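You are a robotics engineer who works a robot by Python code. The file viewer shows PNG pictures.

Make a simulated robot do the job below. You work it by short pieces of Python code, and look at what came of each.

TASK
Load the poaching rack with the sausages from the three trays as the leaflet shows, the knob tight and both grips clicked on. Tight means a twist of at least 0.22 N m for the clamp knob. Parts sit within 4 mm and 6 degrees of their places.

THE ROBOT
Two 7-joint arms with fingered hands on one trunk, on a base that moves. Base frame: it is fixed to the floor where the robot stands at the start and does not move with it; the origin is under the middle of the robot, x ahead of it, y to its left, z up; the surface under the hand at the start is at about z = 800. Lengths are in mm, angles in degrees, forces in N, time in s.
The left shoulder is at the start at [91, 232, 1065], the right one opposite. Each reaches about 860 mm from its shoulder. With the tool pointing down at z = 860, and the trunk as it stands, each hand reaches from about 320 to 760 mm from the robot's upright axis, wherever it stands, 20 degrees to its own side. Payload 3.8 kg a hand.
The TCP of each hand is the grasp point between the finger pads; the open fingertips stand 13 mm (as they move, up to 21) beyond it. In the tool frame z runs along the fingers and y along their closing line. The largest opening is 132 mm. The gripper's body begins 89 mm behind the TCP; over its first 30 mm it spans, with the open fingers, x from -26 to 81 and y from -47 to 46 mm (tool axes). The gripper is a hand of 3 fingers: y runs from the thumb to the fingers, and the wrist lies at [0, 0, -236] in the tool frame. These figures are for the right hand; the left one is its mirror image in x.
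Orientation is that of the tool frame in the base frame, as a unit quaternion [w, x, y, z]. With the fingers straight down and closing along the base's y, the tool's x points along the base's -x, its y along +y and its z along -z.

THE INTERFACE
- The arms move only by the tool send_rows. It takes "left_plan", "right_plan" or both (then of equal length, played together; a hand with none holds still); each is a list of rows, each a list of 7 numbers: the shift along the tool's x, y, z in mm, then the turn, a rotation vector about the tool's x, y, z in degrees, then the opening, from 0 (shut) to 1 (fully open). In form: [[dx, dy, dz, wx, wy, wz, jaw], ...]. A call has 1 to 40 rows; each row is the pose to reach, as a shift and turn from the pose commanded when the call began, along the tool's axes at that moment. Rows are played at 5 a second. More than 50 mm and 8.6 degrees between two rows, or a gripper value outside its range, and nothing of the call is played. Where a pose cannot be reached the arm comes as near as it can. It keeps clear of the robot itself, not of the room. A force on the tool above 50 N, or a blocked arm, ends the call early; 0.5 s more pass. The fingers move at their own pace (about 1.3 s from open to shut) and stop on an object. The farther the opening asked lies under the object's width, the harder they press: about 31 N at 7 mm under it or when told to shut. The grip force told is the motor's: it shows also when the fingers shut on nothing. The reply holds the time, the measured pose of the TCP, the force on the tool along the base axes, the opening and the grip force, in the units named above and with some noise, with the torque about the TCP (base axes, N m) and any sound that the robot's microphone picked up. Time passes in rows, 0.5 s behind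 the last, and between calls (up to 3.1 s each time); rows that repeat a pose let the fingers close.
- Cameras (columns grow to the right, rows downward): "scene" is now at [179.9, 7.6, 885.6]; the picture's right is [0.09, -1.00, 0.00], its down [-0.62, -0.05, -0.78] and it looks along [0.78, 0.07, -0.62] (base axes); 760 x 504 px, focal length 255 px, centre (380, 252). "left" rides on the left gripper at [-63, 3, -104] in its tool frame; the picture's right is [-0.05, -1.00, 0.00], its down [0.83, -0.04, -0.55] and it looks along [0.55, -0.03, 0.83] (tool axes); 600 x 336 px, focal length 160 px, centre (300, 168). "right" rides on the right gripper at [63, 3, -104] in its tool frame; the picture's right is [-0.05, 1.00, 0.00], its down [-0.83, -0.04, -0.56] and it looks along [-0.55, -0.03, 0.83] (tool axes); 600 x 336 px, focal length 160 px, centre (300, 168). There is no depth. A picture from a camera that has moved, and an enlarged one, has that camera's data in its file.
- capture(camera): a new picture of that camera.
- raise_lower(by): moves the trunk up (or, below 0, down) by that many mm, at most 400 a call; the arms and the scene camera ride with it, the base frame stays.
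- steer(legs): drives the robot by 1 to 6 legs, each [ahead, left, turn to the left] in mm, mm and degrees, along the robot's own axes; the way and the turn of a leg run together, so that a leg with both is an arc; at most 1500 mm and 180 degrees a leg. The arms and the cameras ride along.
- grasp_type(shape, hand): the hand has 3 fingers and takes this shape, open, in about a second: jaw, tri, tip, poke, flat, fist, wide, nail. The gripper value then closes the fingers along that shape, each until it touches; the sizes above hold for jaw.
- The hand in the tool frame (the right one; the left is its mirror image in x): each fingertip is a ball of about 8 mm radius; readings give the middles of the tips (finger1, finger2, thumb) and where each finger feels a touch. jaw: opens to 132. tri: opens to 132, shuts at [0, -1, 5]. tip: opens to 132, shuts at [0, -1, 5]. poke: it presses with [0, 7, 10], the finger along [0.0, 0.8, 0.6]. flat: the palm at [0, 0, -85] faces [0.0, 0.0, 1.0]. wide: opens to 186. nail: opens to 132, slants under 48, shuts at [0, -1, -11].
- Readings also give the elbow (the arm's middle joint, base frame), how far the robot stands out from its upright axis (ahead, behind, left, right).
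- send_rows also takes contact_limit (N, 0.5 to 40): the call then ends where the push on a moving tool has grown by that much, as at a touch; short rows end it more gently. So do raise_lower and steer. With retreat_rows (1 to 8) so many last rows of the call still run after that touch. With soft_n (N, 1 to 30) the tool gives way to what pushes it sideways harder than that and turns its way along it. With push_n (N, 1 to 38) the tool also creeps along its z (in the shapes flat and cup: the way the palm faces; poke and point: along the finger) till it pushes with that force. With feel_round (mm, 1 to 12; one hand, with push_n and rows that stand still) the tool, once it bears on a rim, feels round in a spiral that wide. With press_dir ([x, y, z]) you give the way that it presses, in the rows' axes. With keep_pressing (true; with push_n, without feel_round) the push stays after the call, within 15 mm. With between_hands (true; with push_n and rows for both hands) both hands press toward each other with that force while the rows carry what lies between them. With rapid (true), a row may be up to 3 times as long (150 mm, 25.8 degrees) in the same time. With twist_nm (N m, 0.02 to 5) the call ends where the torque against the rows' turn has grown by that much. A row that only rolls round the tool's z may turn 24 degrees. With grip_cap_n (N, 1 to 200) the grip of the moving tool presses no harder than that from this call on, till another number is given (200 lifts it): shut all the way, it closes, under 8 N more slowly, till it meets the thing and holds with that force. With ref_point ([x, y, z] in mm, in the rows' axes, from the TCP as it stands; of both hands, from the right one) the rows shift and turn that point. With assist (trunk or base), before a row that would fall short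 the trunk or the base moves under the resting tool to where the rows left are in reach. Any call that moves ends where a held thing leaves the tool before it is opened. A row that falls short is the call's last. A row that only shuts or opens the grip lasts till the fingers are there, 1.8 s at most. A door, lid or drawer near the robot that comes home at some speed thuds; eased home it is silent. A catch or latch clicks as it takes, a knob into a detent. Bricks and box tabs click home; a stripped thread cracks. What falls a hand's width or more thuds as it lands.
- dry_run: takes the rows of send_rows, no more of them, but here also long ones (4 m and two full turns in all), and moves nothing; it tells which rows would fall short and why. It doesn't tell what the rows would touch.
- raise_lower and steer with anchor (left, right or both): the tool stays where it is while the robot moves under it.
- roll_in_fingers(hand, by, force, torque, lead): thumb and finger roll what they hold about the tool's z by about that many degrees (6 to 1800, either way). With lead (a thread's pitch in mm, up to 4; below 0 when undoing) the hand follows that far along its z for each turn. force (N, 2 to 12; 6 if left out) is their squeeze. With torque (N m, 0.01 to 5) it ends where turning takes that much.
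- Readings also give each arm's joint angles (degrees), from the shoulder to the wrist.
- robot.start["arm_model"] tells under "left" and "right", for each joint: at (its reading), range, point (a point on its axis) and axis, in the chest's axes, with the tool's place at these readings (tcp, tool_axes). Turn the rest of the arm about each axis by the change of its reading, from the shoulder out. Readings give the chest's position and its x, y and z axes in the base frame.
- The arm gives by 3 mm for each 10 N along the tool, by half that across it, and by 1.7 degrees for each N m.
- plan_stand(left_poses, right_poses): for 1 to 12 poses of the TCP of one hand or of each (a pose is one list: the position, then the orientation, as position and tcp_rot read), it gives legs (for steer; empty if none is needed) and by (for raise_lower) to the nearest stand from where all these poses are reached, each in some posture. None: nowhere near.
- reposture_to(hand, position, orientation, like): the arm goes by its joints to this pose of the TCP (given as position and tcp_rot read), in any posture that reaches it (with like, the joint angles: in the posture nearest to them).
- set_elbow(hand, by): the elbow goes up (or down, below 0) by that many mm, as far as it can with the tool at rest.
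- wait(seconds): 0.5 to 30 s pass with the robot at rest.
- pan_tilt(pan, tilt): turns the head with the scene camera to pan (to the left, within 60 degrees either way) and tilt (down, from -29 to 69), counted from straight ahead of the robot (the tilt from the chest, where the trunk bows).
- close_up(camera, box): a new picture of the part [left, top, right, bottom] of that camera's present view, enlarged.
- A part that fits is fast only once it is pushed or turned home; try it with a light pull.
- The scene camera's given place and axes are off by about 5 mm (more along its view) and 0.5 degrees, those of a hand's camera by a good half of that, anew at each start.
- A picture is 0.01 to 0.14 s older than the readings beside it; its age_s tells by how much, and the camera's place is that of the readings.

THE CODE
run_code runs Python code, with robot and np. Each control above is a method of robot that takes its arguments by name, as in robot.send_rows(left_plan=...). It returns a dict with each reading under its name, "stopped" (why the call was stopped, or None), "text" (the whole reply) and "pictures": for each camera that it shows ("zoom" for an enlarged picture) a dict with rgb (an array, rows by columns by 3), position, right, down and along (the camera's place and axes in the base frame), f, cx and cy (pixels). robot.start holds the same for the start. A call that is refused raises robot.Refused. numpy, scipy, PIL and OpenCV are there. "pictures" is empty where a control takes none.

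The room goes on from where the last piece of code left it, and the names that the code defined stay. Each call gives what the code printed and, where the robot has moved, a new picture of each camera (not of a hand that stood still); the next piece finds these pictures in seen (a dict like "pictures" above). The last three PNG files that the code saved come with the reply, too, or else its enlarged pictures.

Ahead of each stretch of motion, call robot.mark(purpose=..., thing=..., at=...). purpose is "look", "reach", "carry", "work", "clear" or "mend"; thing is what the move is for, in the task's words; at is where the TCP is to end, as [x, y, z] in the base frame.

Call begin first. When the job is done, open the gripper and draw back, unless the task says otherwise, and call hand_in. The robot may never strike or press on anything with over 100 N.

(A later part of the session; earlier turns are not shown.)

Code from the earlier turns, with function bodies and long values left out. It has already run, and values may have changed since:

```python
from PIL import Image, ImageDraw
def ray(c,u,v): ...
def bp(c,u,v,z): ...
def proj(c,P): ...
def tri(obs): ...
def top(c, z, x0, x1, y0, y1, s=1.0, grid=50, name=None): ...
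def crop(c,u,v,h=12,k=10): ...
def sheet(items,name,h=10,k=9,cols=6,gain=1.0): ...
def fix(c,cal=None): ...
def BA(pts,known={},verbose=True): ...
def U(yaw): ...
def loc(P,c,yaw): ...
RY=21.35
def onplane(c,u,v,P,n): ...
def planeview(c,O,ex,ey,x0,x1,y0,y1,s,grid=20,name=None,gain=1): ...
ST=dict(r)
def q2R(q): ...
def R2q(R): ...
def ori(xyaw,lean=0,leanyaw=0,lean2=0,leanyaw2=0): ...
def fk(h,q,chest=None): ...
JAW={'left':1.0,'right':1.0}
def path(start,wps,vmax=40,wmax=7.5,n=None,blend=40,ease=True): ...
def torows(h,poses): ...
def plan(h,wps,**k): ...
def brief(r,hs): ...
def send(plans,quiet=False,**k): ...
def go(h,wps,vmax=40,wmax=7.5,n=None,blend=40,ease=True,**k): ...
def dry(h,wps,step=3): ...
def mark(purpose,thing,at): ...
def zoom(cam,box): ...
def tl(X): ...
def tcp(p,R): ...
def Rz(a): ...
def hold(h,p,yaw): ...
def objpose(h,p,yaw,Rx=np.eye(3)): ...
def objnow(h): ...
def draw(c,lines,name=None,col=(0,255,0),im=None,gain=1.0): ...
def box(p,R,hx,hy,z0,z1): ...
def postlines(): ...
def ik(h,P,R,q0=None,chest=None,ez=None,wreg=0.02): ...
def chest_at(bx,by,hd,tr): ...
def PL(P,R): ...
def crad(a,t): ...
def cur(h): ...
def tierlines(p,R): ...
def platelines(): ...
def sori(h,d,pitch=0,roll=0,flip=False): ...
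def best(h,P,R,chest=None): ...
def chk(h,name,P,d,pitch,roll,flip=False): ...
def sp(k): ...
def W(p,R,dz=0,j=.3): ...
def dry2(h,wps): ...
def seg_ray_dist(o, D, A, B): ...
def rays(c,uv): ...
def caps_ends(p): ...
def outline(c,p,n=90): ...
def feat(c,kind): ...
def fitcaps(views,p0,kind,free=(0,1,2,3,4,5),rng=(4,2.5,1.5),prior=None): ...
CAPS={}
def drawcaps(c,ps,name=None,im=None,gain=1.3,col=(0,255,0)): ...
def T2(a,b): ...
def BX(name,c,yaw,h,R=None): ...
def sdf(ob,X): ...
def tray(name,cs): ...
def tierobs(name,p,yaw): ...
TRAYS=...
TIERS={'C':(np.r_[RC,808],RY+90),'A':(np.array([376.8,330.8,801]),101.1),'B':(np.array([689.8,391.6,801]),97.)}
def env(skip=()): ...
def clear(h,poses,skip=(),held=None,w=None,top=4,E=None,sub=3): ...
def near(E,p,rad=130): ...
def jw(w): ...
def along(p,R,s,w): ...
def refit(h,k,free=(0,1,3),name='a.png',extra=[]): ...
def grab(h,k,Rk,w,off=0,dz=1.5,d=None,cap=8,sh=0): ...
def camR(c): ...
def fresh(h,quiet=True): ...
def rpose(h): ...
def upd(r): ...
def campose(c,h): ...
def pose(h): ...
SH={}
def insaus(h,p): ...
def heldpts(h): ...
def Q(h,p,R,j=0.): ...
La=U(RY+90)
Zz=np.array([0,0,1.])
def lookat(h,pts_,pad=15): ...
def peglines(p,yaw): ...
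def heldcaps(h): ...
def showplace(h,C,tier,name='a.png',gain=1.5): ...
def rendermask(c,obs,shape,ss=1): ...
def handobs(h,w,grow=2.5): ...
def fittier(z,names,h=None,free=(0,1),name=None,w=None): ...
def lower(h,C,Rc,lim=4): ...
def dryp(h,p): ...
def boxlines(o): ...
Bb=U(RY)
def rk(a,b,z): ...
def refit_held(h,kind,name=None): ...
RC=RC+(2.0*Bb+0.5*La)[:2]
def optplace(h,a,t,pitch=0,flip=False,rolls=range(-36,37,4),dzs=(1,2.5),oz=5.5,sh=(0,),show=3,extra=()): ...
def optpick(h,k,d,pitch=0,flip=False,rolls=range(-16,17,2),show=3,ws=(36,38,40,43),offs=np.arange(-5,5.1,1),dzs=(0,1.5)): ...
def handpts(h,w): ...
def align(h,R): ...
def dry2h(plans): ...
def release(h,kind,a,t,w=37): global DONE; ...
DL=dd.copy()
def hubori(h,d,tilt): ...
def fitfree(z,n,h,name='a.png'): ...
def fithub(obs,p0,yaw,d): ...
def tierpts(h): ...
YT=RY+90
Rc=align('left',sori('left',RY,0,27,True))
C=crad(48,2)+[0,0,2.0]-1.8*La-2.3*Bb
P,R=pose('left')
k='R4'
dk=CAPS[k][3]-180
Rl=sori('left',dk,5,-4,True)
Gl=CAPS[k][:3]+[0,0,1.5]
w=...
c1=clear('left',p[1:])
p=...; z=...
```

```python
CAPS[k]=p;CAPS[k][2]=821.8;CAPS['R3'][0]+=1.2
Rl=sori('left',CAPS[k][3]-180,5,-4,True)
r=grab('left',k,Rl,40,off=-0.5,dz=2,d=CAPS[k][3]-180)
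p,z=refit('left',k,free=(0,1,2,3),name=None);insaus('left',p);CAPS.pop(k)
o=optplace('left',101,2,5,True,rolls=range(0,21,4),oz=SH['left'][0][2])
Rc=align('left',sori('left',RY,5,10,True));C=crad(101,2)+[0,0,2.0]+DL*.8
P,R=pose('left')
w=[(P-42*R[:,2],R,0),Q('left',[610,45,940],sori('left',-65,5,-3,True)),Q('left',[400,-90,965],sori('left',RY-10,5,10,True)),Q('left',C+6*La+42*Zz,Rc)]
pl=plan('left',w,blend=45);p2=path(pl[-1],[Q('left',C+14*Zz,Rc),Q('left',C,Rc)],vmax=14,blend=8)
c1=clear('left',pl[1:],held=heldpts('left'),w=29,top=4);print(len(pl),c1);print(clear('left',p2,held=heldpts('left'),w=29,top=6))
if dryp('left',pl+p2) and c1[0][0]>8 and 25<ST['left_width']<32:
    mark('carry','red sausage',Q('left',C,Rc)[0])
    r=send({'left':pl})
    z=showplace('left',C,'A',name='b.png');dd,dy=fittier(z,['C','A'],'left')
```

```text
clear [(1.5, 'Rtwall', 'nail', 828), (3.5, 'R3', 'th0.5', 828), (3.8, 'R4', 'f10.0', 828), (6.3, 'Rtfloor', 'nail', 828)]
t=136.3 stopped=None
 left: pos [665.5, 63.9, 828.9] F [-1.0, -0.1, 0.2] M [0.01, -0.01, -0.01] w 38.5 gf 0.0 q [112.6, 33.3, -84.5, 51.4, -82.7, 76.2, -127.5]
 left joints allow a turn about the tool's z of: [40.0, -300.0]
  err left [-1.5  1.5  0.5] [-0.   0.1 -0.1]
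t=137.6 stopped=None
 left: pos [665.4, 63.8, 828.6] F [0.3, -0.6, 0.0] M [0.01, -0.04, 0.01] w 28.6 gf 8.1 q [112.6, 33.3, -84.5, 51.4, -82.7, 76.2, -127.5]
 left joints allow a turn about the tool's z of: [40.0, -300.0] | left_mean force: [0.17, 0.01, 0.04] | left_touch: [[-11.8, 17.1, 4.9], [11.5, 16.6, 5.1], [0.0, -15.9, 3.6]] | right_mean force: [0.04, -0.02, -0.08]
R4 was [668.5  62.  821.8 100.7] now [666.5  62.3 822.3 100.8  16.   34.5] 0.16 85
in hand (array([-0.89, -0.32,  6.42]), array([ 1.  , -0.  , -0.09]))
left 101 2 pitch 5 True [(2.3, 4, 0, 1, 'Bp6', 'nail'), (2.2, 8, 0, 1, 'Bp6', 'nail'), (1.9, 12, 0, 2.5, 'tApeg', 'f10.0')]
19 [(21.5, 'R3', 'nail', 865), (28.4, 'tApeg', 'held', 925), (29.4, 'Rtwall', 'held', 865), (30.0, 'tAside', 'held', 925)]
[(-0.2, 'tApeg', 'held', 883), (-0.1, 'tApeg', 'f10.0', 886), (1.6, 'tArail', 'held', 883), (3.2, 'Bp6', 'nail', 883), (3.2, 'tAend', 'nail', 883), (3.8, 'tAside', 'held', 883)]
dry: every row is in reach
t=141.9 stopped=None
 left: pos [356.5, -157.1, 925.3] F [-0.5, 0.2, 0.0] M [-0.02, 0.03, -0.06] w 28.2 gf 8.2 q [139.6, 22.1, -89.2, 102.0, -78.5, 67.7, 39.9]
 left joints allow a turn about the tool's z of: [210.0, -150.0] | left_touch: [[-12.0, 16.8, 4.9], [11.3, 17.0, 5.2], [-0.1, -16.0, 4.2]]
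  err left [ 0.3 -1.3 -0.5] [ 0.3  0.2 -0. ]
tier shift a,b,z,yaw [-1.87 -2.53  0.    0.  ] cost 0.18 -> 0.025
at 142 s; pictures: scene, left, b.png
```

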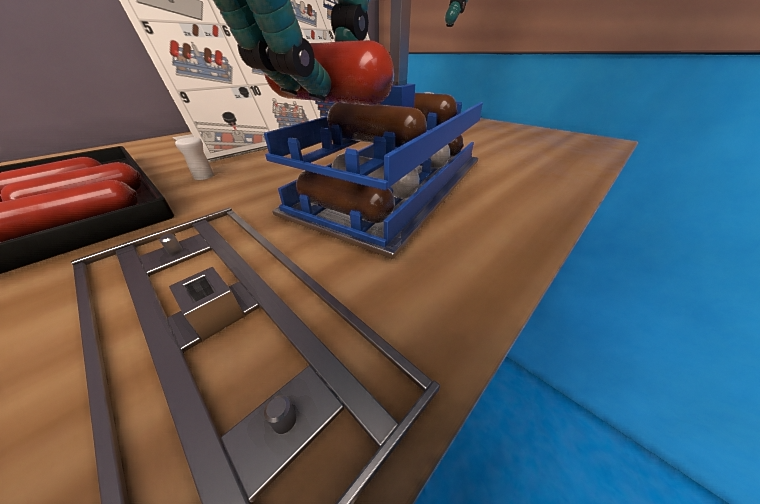

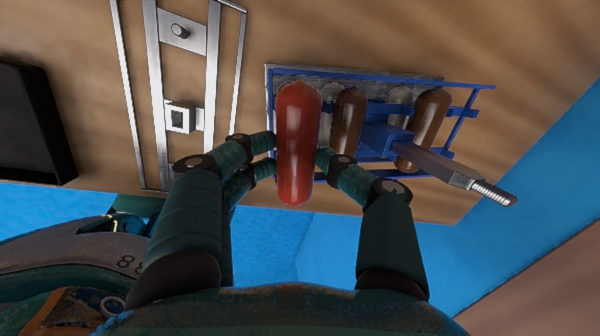

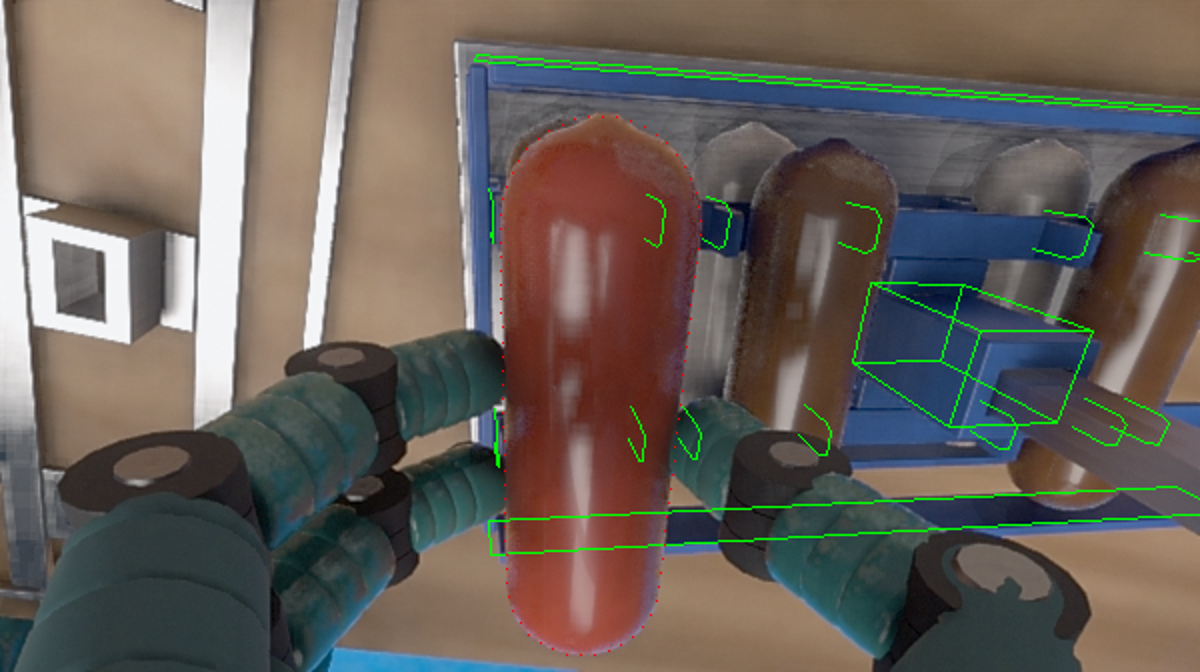

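```python
C=crad(101,2)+[0,0,2.0]+dd+0.7*Bb
r=lower('left',C,Rc)
P,R=pose('left');hB=np.array([690.5,392.5,833])
for tilt in (15,0,-10,-20):
    RB=sori('left',97-180,tilt,0)
    w=[(P-40*R[:,2],R,jw(38)),(np.array([450,50,965.]),sori('left',RY+40,0,5,True),jw(39)),(tcp(hB+[-20,-20,80],RB),RB,jw(40)),(tcp(hB,RB),RB,jw(40))]
    print(tilt,best('left',tcp(hB,RB),RB));dryp('left',path((P,R,jw(37)),w,blend=45))
for st in [(0,0,0,40),(0,0,-10,40),(0,0,-15,40),(40,0,0,40),(0,0,0,0),(0,80,-10,40)]:
    print(st,[best('left',tcp(hB,sori('left',-83,t,0)),sori('left',-83,t,0),chest_at(*st)) for t in (0,15)])
```

```text
t=144.2 stopped=None
 left: pos [357.6, -161.4, 882.1] F [-0.3, 0.1, -0.5] M [0.02, -0.01, -0.02] w 28.2 gf 8.1 q [136.6, 19.3, -92.5, 102.0, -83.8, 64.3, 42.6]
 left joints allow a turn about the tool's z of: [210.0, -130.0] | left_touch: [[-12.3, 17.0, 5.1], [11.2, 17.0, 5.6], [-0.3, -16.0, 4.1]]
  err left [ 0.1 -0.3 -0.7] [-0.1 -0.2 -0.1]
sausage at [ -1.8  98.7 876.6]
15 (9.2, array([103.,  48., -75.,  11., -71.,  86.,  -8.]))
dry: left hand would fall short: row 20, 21 (row 20: the arm is stretched; short by 28.0 mm and 0.0 degrees; the last pose is in reach with the trunk moved by -100.0 mm; with assist the robot looks for a place from which the rows are in reach)
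0 (3.4, array([106.,  43., -75.,  11., -88.,  86.,  -2.]))
dry: left hand would fall short: row 21 (row 21: the arm is stretched; short by 6.0 mm and 0.0 degrees; the last pose is in reach with the trunk moved by -50.0 mm; with assist the robot looks for a place from which the rows are in reach)
-10 (1.4, array([107.,  39., -76.,  11., -97.,  87.,   2.]))
dry: every row is in reach
-20 (1.0, array([ 107.,   35.,  -80.,   11., -103.,   88.,    7.]))
dry: every row is in reach
(0, 0, 0, 40) [(6.6, array([104.,  42., -76.,  11., -87.,  85.,  -2.])), (12.3, array([101.,  47., -75.,  11., -71.,  85.,  -8.]))]
(0, 0, -10, 40) [(0.0, array([ 94.,  67., -71.,  40., -86.,  86.,  11.])), (0.0, array([ 91.,  66., -65.,  28., -74.,  87.,  -2.]))]
(0, 0, -15, 40) [(0.0, array([ 90.,  78., -72.,  50., -81.,  84.,  14.])), (0.0, array([ 86.,  78., -69.,  40., -66.,  83.,   2.]))]
(40, 0, 0, 40) [(0.0, array([ 98.,  58., -71.,  44., -89.,  87.,  15.])), (0.0, array([ 95.,  58., -67.,  34., -76.,  86.,   3.]))]
(0, 0, 0, 0) [(0.0, array([111.,  52., -70.,  26., -91.,  92.,   5.])), (3.2, array([111.,  50., -70.,  11., -78.,  92.,  -7.]))]
(0, 80, -10, 40) [(0.0, array([ 95.,  65., -71.,  51., -87.,  86.,  25.])), (0.0, array([ 92.,  69., -70.,  48., -71.,  81.,  15.]))]
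at 144 s; pictures: scene, left
```

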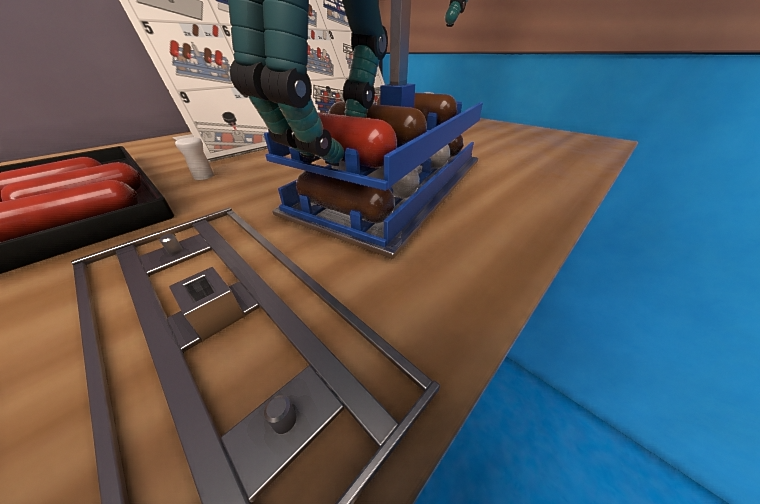

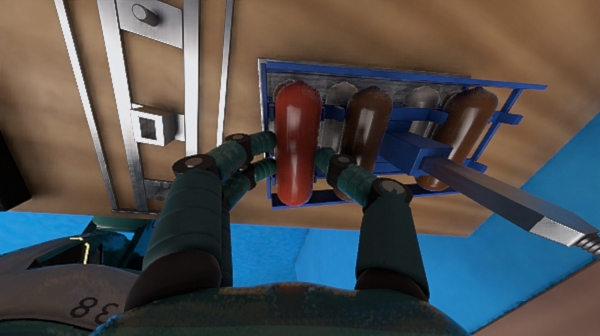

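```python
for tilt,roll in ((8,-8),(12,-9),(15,-10)):
    RB=sori('left',97-180,tilt,roll);RB2=sori('left',RY-90,tilt,roll)
    w=[(P-40*R[:,2],R,jw(38)),(np.array([450,50,965.]),sori('left',RY+40,0,5,True),jw(39)),(tcp(hB+[-20,-20,80],RB),RB,jw(40)),(tcp(hB,RB),RB,jw(40)),
       (tcp(hB+[0,0,70],RB),RB,.3),(tcp([500,100,1050],RB2),RB2,.3),(tcp([*RC,1050],RB2),RB2,.3),(tcp([*RC,934],RB2),RB2,.3)]
    print(tilt,roll,best('left',tcp(hB,RB),RB),best('left',tcp([*RC,1040],RB2),RB2));dryp('left',path((P,R,jw(37)),w,blend=45))
zz=Zr=None
for pitch in (0,8,14):
    o=optpick('right','R1',CAPS['R1'][3],pitch,rolls=(-3,0,3),ws=(36,37,39),dzs=(2,3.5),offs=np.arange(-2,2.1,1),show=1)
```

```text
8 -8 (0.0, array([ 98.,  59., -68.,  40., -84.,  78.,   9.])) (0.0, array([150.,   5., -82.,  60., -68.,  86., 108.]))
dry: every row is in reach
12 -9 (0.0, array([ 97.,  60., -67.,  40., -80.,  77.,   6.])) (0.0, array([148.,   8., -79.,  67., -73.,  83., 112.]))
dry: every row is in reach
15 -10 (0.0, array([ 96.,  61., -66.,  41., -77.,  76.,   4.])) (0.0, array([150.,  11., -83.,  72., -72.,  77., 114.]))
dry: every row is in reach
right R1 pitch 0 flip False [(0.85, 0.0, 36.0, 0.0, 3.5, 'R2')]
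right R1 pitch 8 flip False [(0.4, 0.0, 36.0, 0.0, 3.5, 'Rtwall')]
right R1 pitch 14 flip False [(-0.05, 0.0, 36.0, -1.0, 3.5, 'R2')]
at 144 s; pictures: scene
```

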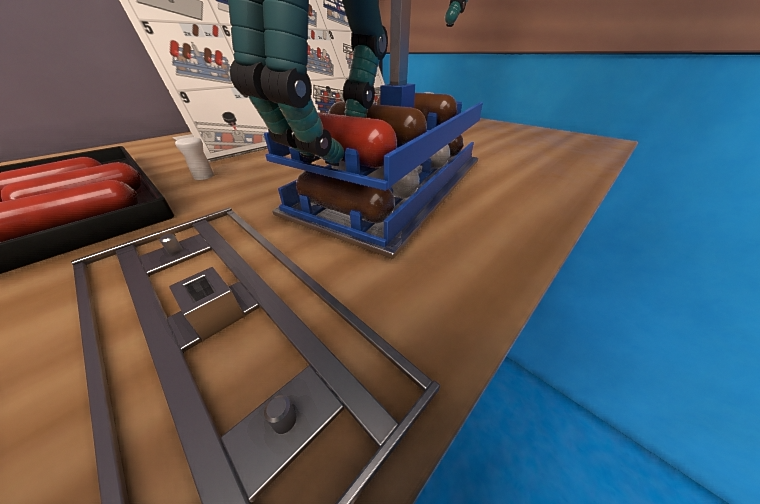

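```python
RB=sori('left',97-180,12,-8)
wl=[(P-40*R[:,2],R,jw(38)),(np.array([450,80,960.]),sori('left',RY+40,0,5,True),jw(39)),(tcp(hB+[-25,-20,85],RB),RB,jw(42)),along(hB,RB,55,42)]
k='R1';Rk=sori('right',CAPS[k][3],0,0);G=CAPS[k][:3]+[0,0,3]
wr=[(rk(-90,125,975),sori('right',RY+15,4,-12),jw(38)),(rk(60,150,960),sori('right',60,0,-5),jw(38)),(np.array([505,25,925.]),Rk,jw(38)),along(G,Rk,45,38)]
pr=[(*pose('right'),JAW['right'])]*4+plan('right',wr,blend=45);pl=path((P,R,jw(37)),wl,blend=50)
c1=clear('left',pl[1:]);c2=clear('right',pr);print(len(pl),len(pr),c1,c2)
if dry2h({'left':pl,'right':pr+[along(G,Rk,0,39)]}) and min(c1[0][0],c2[0][0])>8:
    wl[0]=release('left','R',101,2);pl=plan('left',wl,blend=50)
    mark('reach','red sausage',tcp(G,Rk))
    r=send({'left':pl,'right':pr})
    p,z=refit('right',k);print(fitcaps([z],p,'R',free=(0,1,2,3)))
    p2_,e,n=fitcaps([z],CAPS['R2'],'R',free=(0,1,3));print(CAPS['R2'],p2_,e,n)
    draw(z,sum([boxlines(o) for o in TRAYS[11:]],[]),gain=2.2,im=drawcaps(z,[p,p2_],gain=2.2)).resize((1200,672)).save('a.png')
    zB=lookat('left',[np.array([690,392,z_])+a*U(97)+b*U(7) for z_ in(801,850) for a in(-60,60) for b in(-45,45)],5)
    pB,yB=TIERS['B'];draw(zB,peglines(pB,yB)+tierlines(pB,Rz(yB)),gain=1.5).resize((1200,672),Image.BICUBIC).save('b.png')
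```

```text
20 20 [(25.7, 'Bp6', 'nail', 918), (26.1, 'tApeg', 'f10.0', 918), (32.4, 'tBhub', 'f20.0', 891), (38.5, 'tAend', 'nail', 918)] [(26.6, 'R2', 'nail', 874), (31.0, 'R1', 'f10.0', 874), (37.4, 'Rtwall', 'nail', 874), (50.4, 'frame', 'nail', 874)]
dry: every row is in reach
released: w 35.4 F [-0.3, 1.1, 0.5] [] None
t=149.6 stopped=None
 left: pos [677.3, 405.3, 889.2] F [0.1, 0.3, 0.6] M [-0.04, -0.02, -0.02] w 38.9 gf 0.0 q [112.5, 66.5, -97.0, 44.3, -57.6, 74.3, 4.2]
 right: pos [503.0, 36.7, 873.0] F [-0.1, -0.4, -0.3] M [0.02, 0.01, -0.04] w 36.8 gf 0.1 q [113.0, 31.7, -73.5, 84.1, 91.1, -90.8, -107.1]
 left joints allow a turn about the tool's z of: [180.0, -170.0] | right joints allow a turn about the tool's z of: [280.0, -60.0]
  err left [-3.8  1.4 -2.7] [-0.2  0.1 -0.1]
  err right [-1.9 -1.4 -0.5] [0.2 0.3 0.1]
R1 was [504.   39.1 821.   93.8] now [504.4  39.6 821.   93.9  16.   34.5] 0.18 90
(array([504.4 ,  39.27, 821.68,  93.89,  16.  ,  34.5 ,   0.  ]), 0.15971385487746215, 90)
[559.08  34.28 821.    99.4   16.    34.5    0.  ] [559.25  34.8  821.    99.05  16.    34.5    0.  ] 0.20065768399112116 73
at 150 s; pictures: scene, right, left, a.png, b.png
```

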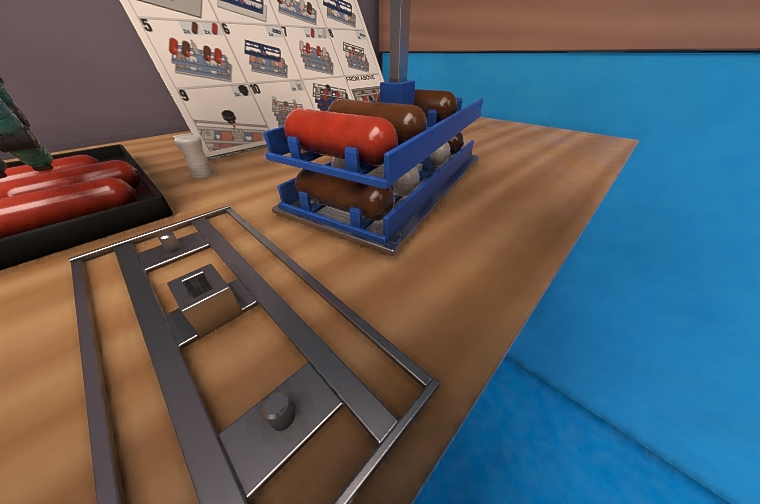

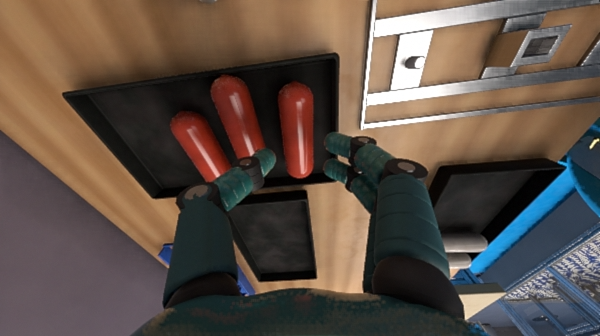

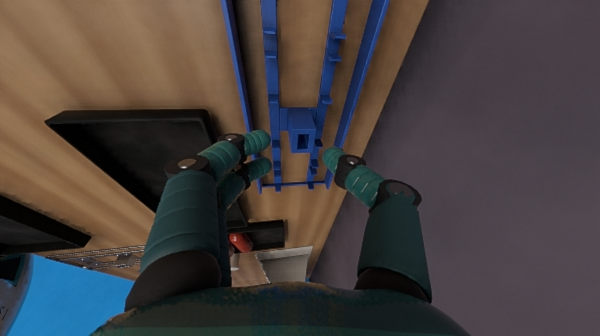

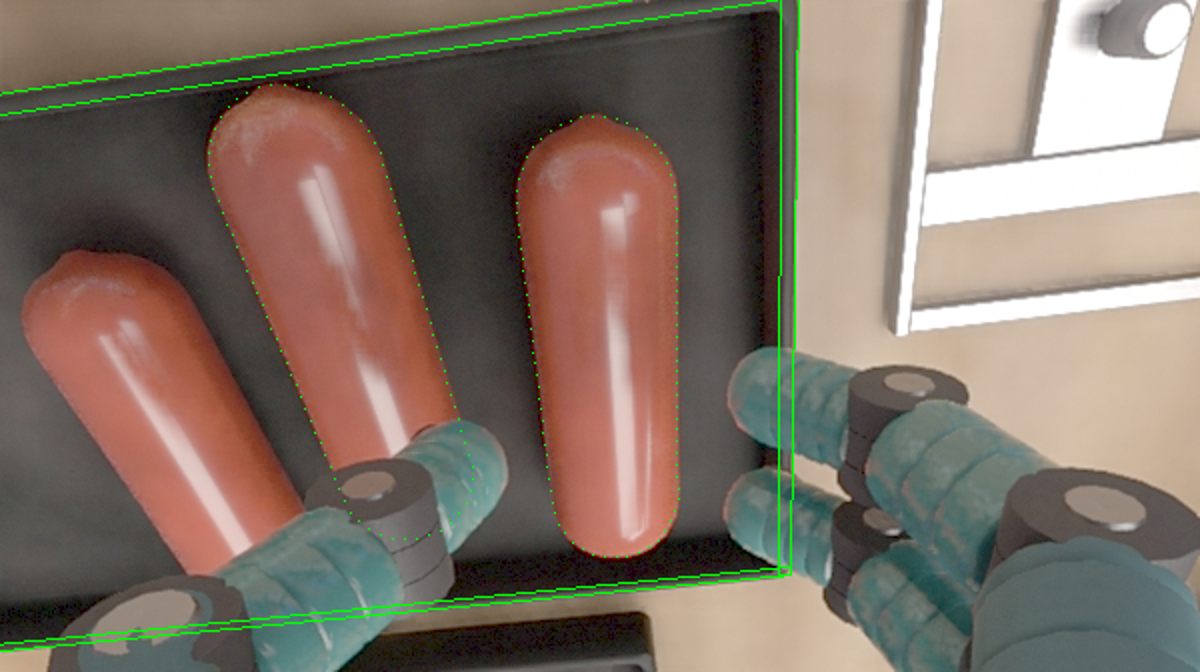

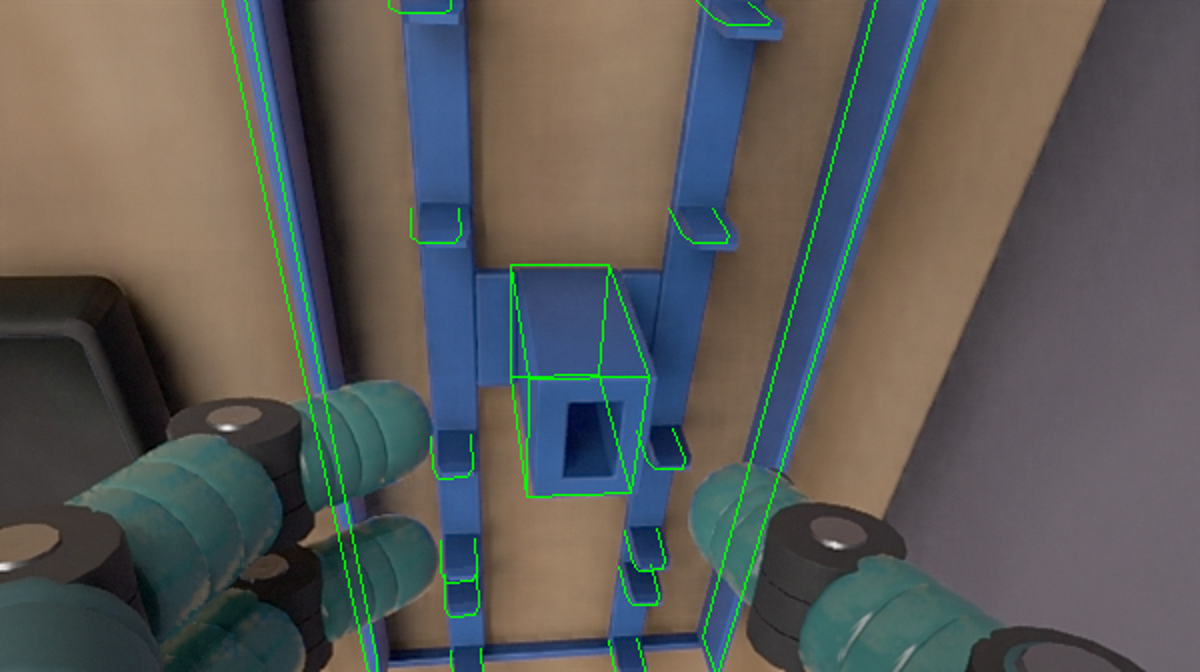

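```python
CAPS[k]=p;CAPS[k][2]=821.5;CAPS['R2']=p2_
Rk=sori('right',CAPS[k][3],0,0)
r=grab('right',k,Rk,38,off=0,dz=3)
p,z=refit('right',k,free=(0,1,2,3),name=None);insaus('right',p);CAPS.pop(k)
Rc=align('right',sori('right',RY,0,-13));C=crad(-101,2)+[0,0,2.2]
P,R=pose('right')
w=[(P-45*R[:,2],R,0),Q('right',[515,-20,945],sori('right',80,0,-3)),Q('right',rk(0,140,968),sori('right',RY+15,0,-13)),Q('right',rk(-105,50,955),Rc),Q('right',C-8*La+42*Zz,Rc)]
pr=plan('right',w,blend=45);p2=path(pr[-1],[Q('right',C+14*Zz,Rc),Q('right',C,Rc)],vmax=14,blend=8)
c1=clear('right',pr[1:],held=heldpts('right'),w=30,top=4);print(len(pr),c1);print(clear('right',p2,held=heldpts('right'),w=30,top=6))
if dryp('right',pr+p2) and c1[0][0]>8 and 25<ST['right_width']<32:
    mark('carry','red sausage',Q('right',C,Rc)[0])
    r=send({'right':pr})
    z=showplace('right',C,'A',name='b.png');dd,dy=fittier(z,['C','A'],'right')
```

```text
clear [(0.7, 'R2', 'th0.5', 829), (1.8, 'Rtwall', 'f10.25', 829), (3.1, 'R1', 'th0.0', 829), (9.2, 'Rtfloor', 'nail', 829)]
t=151.3 stopped=None
 right: pos [505.6, 38.8, 828.8] F [0.1, 0.1, 0.2] M [-0.02, 0.01, 0.02] w 38.2 gf 0.0 q [110.0, 29.9, -76.7, 82.7, 87.9, -86.8, -107.5]
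 right joints allow a turn about the tool's z of: [280.0, -60.0]
  err right [ 1.2 -0.2  0.9] [-0.2 -0.   0. ]
t=152.4 stopped=None
 right: pos [505.6, 38.8, 828.6] F [0.0, -0.3, -0.1] M [-0.03, -0.04, -0.01] w 28.6 gf 8.1 q [109.9, 29.9, -76.7, 82.7, 87.9, -86.8, -107.5]
 right joints allow a turn about the tool's z of: [280.0, -60.0] | left_mean force: [0.05, -0.19, -0.01] | right_mean force: [-0.03, 0.04, 0.08] | right_touch: [[11.5, 16.0, 6.2], [-11.5, 16.6, 5.5], [-0.4, -16.5, 4.9]]
R1 was [504.4  39.6 821.5  93.9] now [506.2  39.1 821.7  94.6  16.   34.5] 0.19 87
in hand (array([ 0.25, -0.5 ,  8.21]), array([ 1.  , -0.01,  0.  ]))
17 [(23.2, 'R2', 'nail', 868), (27.7, 'tApeg', 'held', 928), (30.9, 'tAside', 'held', 928), (31.1, 'R2', 'held', 868)]
[(1.2, 'tApeg', 'held', 886), (1.8, 'tArail', 'held', 886), (4.6, 'tAend', 'nail', 886), (5.0, 'Bp5', 'nail', 886), (5.4, 'tAside', 'held', 886), (5.6, 'tApeg', 'f20.0', 886)]
dry: every row is in reach
t=156.2 stopped=None
 right: pos [438.5, -356.1, 926.5] F [-0.1, -0.6, -1.2] M [0.05, 0.04, -0.01] w 28.6 gf 7.7 q [95.1, 100.4, -65.3, 107.2, 115.4, -85.9, -80.4]
 right joints allow a turn about the tool's z of: [250.0, -90.0] | right_touch: [[10.4, 16.1, 6.8], [-11.6, 15.8, 5.5], [-0.1, -17.2, 4.6]]
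  err right [-0.7 -0.  -1.5] [-0.2 -0.3  0.1]
tier shift a,b,z,yaw [-2.78 -0.33  0.    0.  ] cost 0.098 -> 0.054
at 156 s; pictures: scene, right, b.png
```

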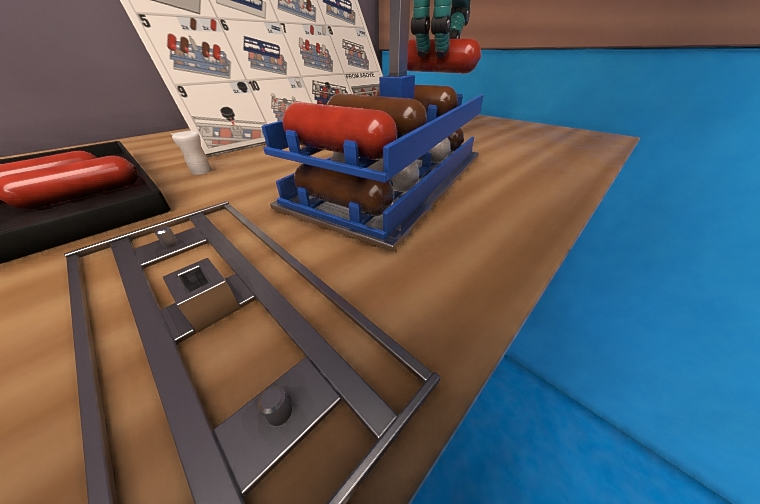

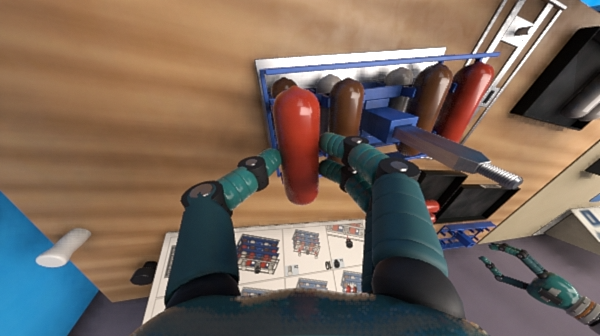

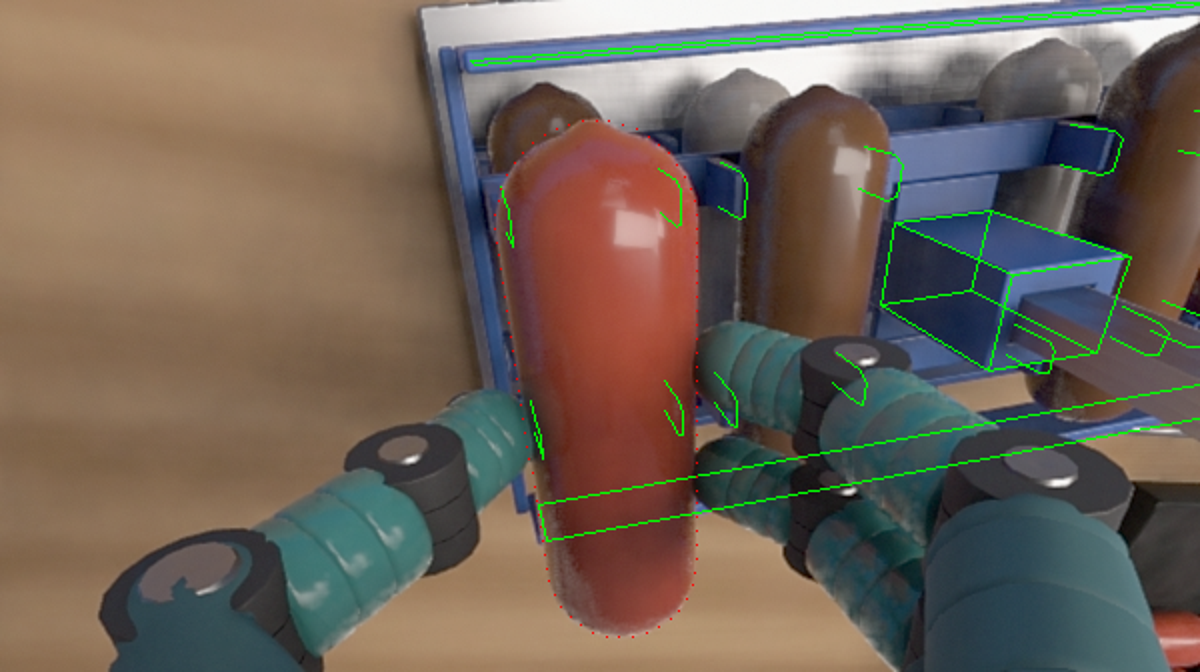

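```python
C=crad(-101,2)+[0,0,2.0]-1.9*La-.3*Bb
r=lower('right',C,Rc)
s=loc(heldcaps('right')[:3],RC,RY)
if abs(s[2]-877)<2.8 and abs(s[1]+102.5)<2.5:
    w0=release('right','R',-101,2)
    PARK=(rk(-235,25,1000),sori('right',RY+5,5,-18),jw(39))
    pr=plan('right',[w0,PARK],vmax=28,blend=25)
    yB=97.3;hB=np.array([691.3,391.5,832.5]);RB=sori('left',yB-180,12,-8)
    pl=plan('left',[along(hB,RB,25,41),along(hB,RB,0,40)],vmax=14,blend=8,n=len(pr))
    print(clear('right',pr),clear('left',pl))
    mark('reach','third blue tier',tcp(hB,RB))
    r=send({'right':pr,'left':pl})
    P,R=pose('left');r=send({'left':[(P,R,0.)]},grip_cap_n=22,quiet=True);brief(r,['left']);print(r['left_fingertips'])
    Zg=zoom('left',[245,95,355,205])
    hold('left',[hB[0],hB[1],801],yB);p,Ro=objnow('left')
    draw(Zg,box(p,Ro,14.7,11.4,0,47)+peglines(p,yB),gain=1.5).resize((1200,672),Image.BICUBIC).save('a.png')
```

```text
t=158.5 stopped=None
 right: pos [437.2, -351.3, 886.2] F [0.2, 0.5, -0.3] M [0.02, 0.01, 0.01] w 28.6 gf 7.8 q [90.6, 99.0, -67.9, 108.6, 112.7, -79.4, -80.5]
 right joints allow a turn about the tool's z of: [250.0, -90.0] | right_touch: [[11.0, 16.8, 5.7], [-11.5, 16.1, 4.8], [-0.4, -16.9, 5.5]]
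  err right [0.9 0.1 1.7] [ 0.2 -0.1 -0.1]
sausage at [   0.6 -103.1  879. ]
released: w 35.0 F [0.2, 0.0, -0.1] [] None
[(5.3, 'Rp8', 'f20.0', 895), (9.3, 'Bp5', 'nail', 895), (13.3, 'tApeg', 'f20.0', 895), (14.8, 'tAend', 'nail', 895)] [(6.6, 'tBhub', 'f20.0', 837), (8.8, 'tBpeg', 'f20.0', 837), (10.0, 'tBrail', 'nail', 837), (13.0, 'tBside', 'f21.0', 837)]
t=161.8 stopped=None
 right: pos [508.0, -464.3, 998.9] F [0.0, 0.2, 0.3] M [0.01, 0.0, -0.03] w 37.3 gf 0.0 q [103.1, 92.4, -66.1, 67.4, 117.1, -103.6, -110.4]
 left: pos [690.3, 391.8, 838.6] F [-0.1, -0.3, 0.3] M [0.0, 0.0, -0.02] w 38.9 gf 0.0 q [108.0, 60.9, -96.0, 38.7, -57.1, 70.9, 3.0]
 left joints allow a turn about the tool's z of: [170.0, -180.0] | right joints allow a turn about the tool's z of: [280.0, -60.0]
  err right [-1.1 -0.5  0. ] [0.1 0.1 0. ]
  err left [ 0.9 -0.3  2. ] [-0.1  0.2  0.1]
t=163.4 stopped=None
 left: pos [690.2, 391.7, 838.5] F [-0.3, -0.1, 1.6] M [-0.02, 0.04, 0.0] w 19.6 gf 22.3 q [108.0, 60.8, -96.0, 38.5, -57.0, 71.0, 2.9]
 left joints allow a turn about the tool's z of: [170.0, -180.0] | left_mean force: [0.02, -0.04, 0.11] | left_touch: [[-11.1, 12.7, 6.0], [10.7, 12.9, 6.3], [0.0, -11.5, 3.4]] | right_mean force: [0.06, 0.23, 0.14]
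[[-11.9, 18.0, 5.1], [11.2, 18.3, 4.5], [0.0, -17.9, 3.2]]
at 163 s; pictures: scene, right, left, a.png
```

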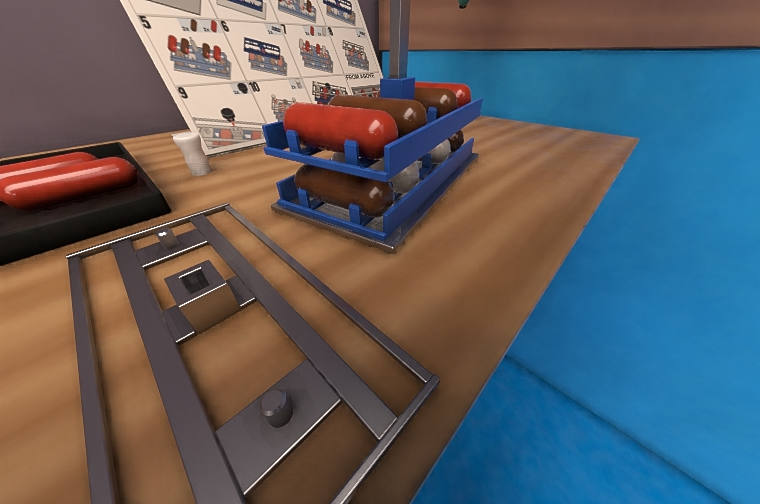

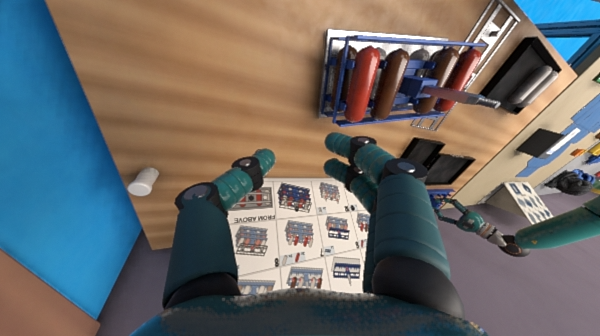

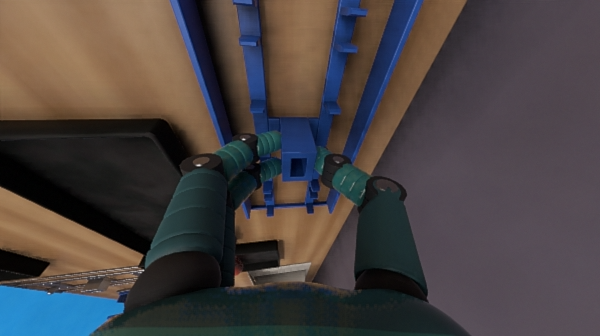

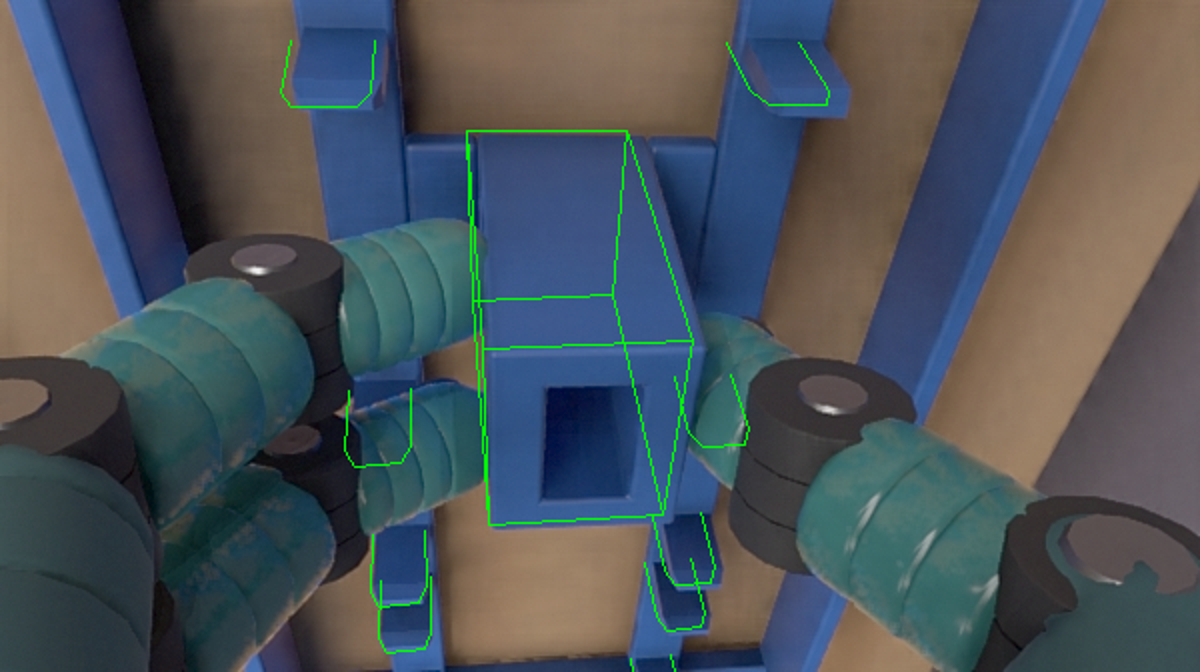

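```python
d=yB-180
obs=[(Zg,(-1,-1,47.2),491/2,349/2),(Zg,(-1,1,47.2),706/2,346/2),(Zg,(1,1,47.2),673/2,523/2),(Zg,(1,-1,47.2),492/2,528/2),(Zg,(-1,-1,0),477/2,135/2),(Zg,(-1,1,0),642/2,137/2)]
pB,yB2=fithub(obs,[691,391,801],yB,d);hold('left',pB,yB2);TIERS.pop('B')
RL=RC+DL[:2]*0.5
mark('carry','third blue tier',objpose('left',[*RL,903],YT)[0])
w=[(*objpose('left',[pB[0]-8,pB[1],875],yB2),0),(*objpose('left',[520,120,1015],104),0),(*objpose('left',[*RL,1020],YT),0),(*objpose('left',[*RL,1002],YT),0)]
p=plan('left',w,blend=50);c1=clear('left',p,held=tierpts('left'),w=20);print(len(p),c1)
if dryp('left',p+path(p[-1],[(*objpose('left',[*RL,900],YT),0)])):
    r=send({'left':p})
    p,Ro=objnow('left');print(p)
    Za=zoom('left',[230,20,370,220])
    im=draw(Za,box(p,Ro,14.7,11.4,0,47)+peglines(p,np.degrees(np.arctan2(Ro[1,0],Ro[0,0]))),gain=1.5);draw(Za,postlines(),col=(255,0,0),im=im).resize((1200,672),Image.BICUBIC).save('a.png')
```

```text
[692.1 391.9 801.8  -0.9] [ 2.   2.  -0.6  0.7 -1.1 -1.2  1.7  0.9 -0.4 -1.4 -2.3 -1.9 -1.7]
23 [(12.6, 'table', 'held', 851), (23.4, 'stud', 'held', 1039), (29.5, 'table', 'nail', 851), (33.6, 'stud', 'nail', 1039)]
dry: every row is in reach
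t=168.4 stopped=None
 left: pos [398.0, -256.6, 1037.5] F [-0.4, 0.4, -0.8] M [0.01, 0.0, -0.03] w 19.6 gf 22.0 q [155.4, 8.4, -91.5, 66.5, -59.2, 74.0, 108.8]
 left joints allow a turn about the tool's z of: [280.0, -70.0] | left_touch: [[-12.2, 13.8, 6.2], [11.2, 11.8, 5.5], [-0.2, -12.9, 3.2]]
  err left [-0.  -1.4 -1.6] [ 0.2 -0.1 -0.4]
[ 398.05 -256.78 1000.42]
at 168 s; pictures: scene, left, a.png
```

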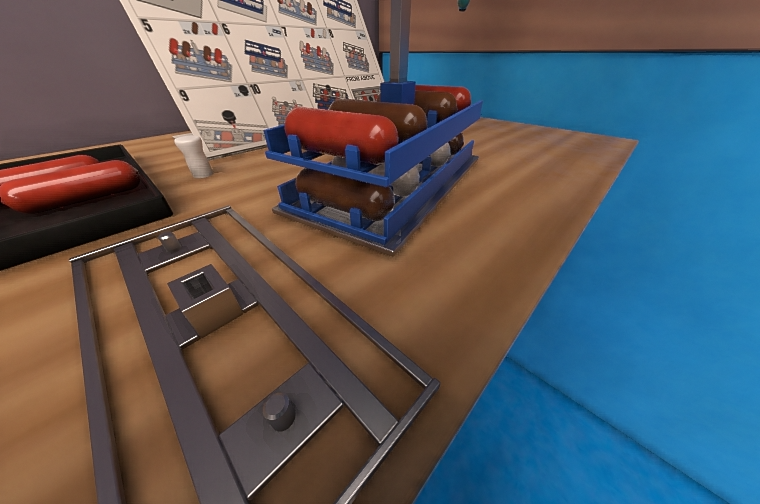

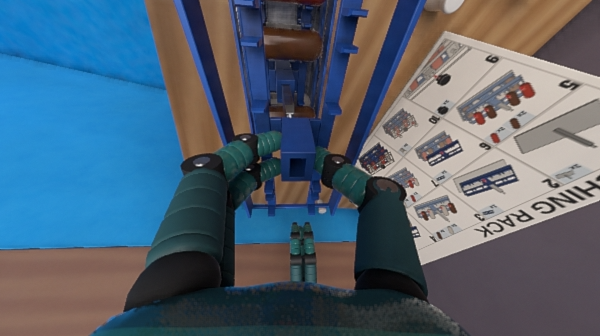

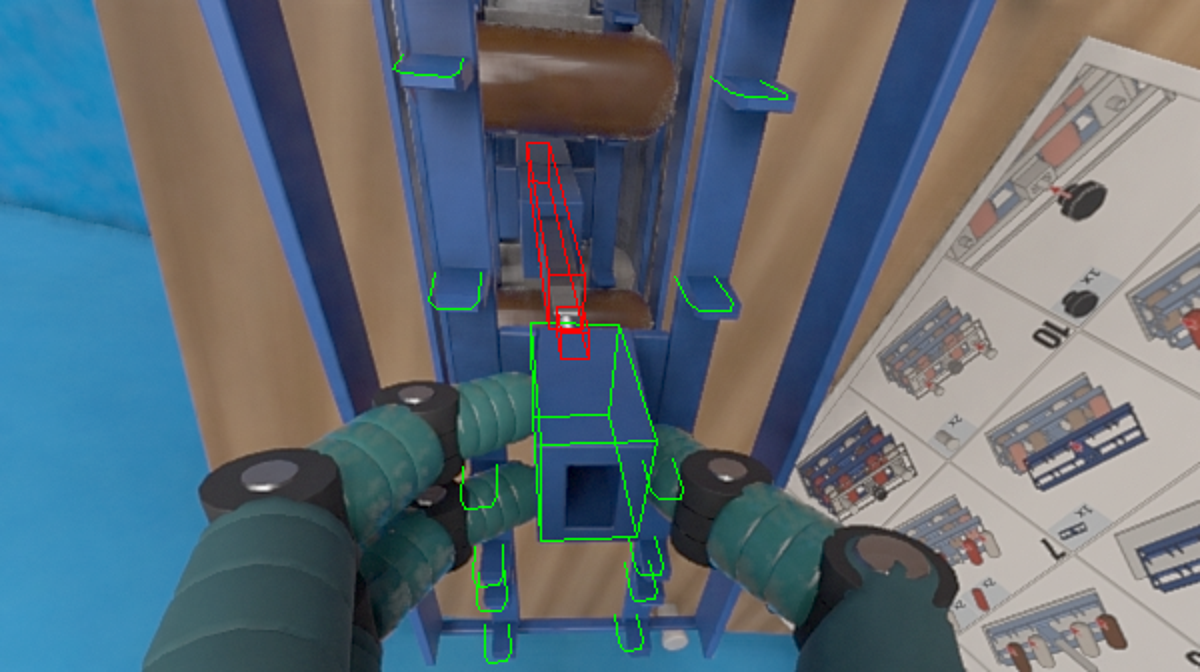

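```python
tg=RC+(0.6*La-0.4*Bb)[:2]
r=go('left',[(*objpose('left',[*tg,996],YT),0),(*objpose('left',[*tg,898],YT),0)],vmax=5,blend=2,ease=False,contact_limit=7)
print(objnow('left')[0])
```

```text
t=169.8 stopped=stopped in row 5 (left hand): the force on the tool changed by as much as was asked; the commanded pose now lies on the row's line, as far along as the tool got
 left: pos [397.7, -252.6, 1026.8] F [-0.1, 0.8, 1.1] M [0.0, 0.0, -0.02] w 19.6 gf 21.9 q [154.7, 9.1, -92.2, 68.8, -60.0, 72.4, 110.4]
 left joints allow a turn about the tool's z of: [280.0, -70.0] | stopped in row 5 (left hand): the force on the tool changed by as much as was asked; the commanded pose now lies on the row's line, as far along as the tool got | left_touch: [[-12.0, 13.5, 5.4], [11.0, 12.2, 5.5], [-0.5, -11.8, 3.7]]
  err left [ 1.1  2.3 92.4] [ 0.1 -0.2  0.2]
[ 399.08 -251.33  990.45]
at 170 s; pictures: scene, left
```

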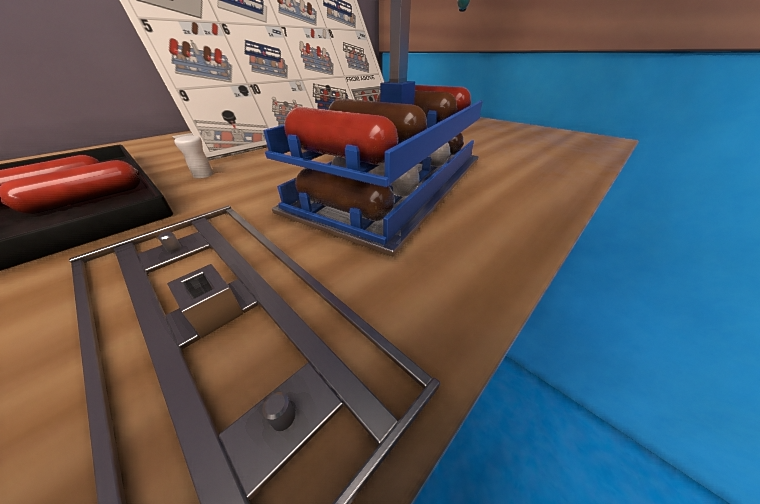

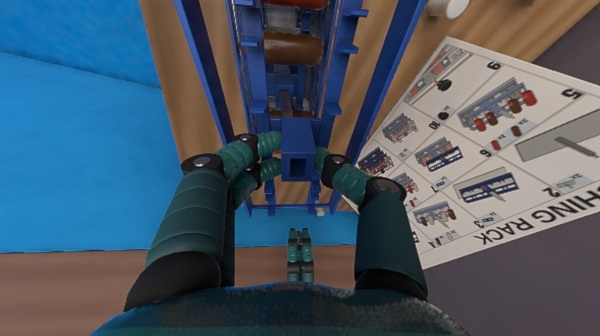

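```python
p,Ro=objnow('left');print(loc(p,RC,RY))
Za=zoom('left',[250,65,340,155])
im=draw(Za,box(p,Ro,14.7,11.4,0,47),gain=1.7);draw(Za,postlines()+box(np.r_[RC,855.3],Rz(YT),14.7,11.4,47.2,47.2)[:1],col=(255,0,0),im=im).resize((1200,672),Image.BICUBIC).save('a.png')
Zr=lookat('right',[np.r_[RC,z_]+a*La for z_ in(950,1050) for a in(-60,40)],8)
im=draw(Zr,box(p,Ro,14.7,11.4,0,47),gain=1.5);draw(Zr,postlines(),col=(255,0,0),im=im).resize((1200,672),Image.BICUBIC).save('b.png')
```

```text
[  1.6   2.4 990.5]
at 170 s; pictures: a.png, b.png
```

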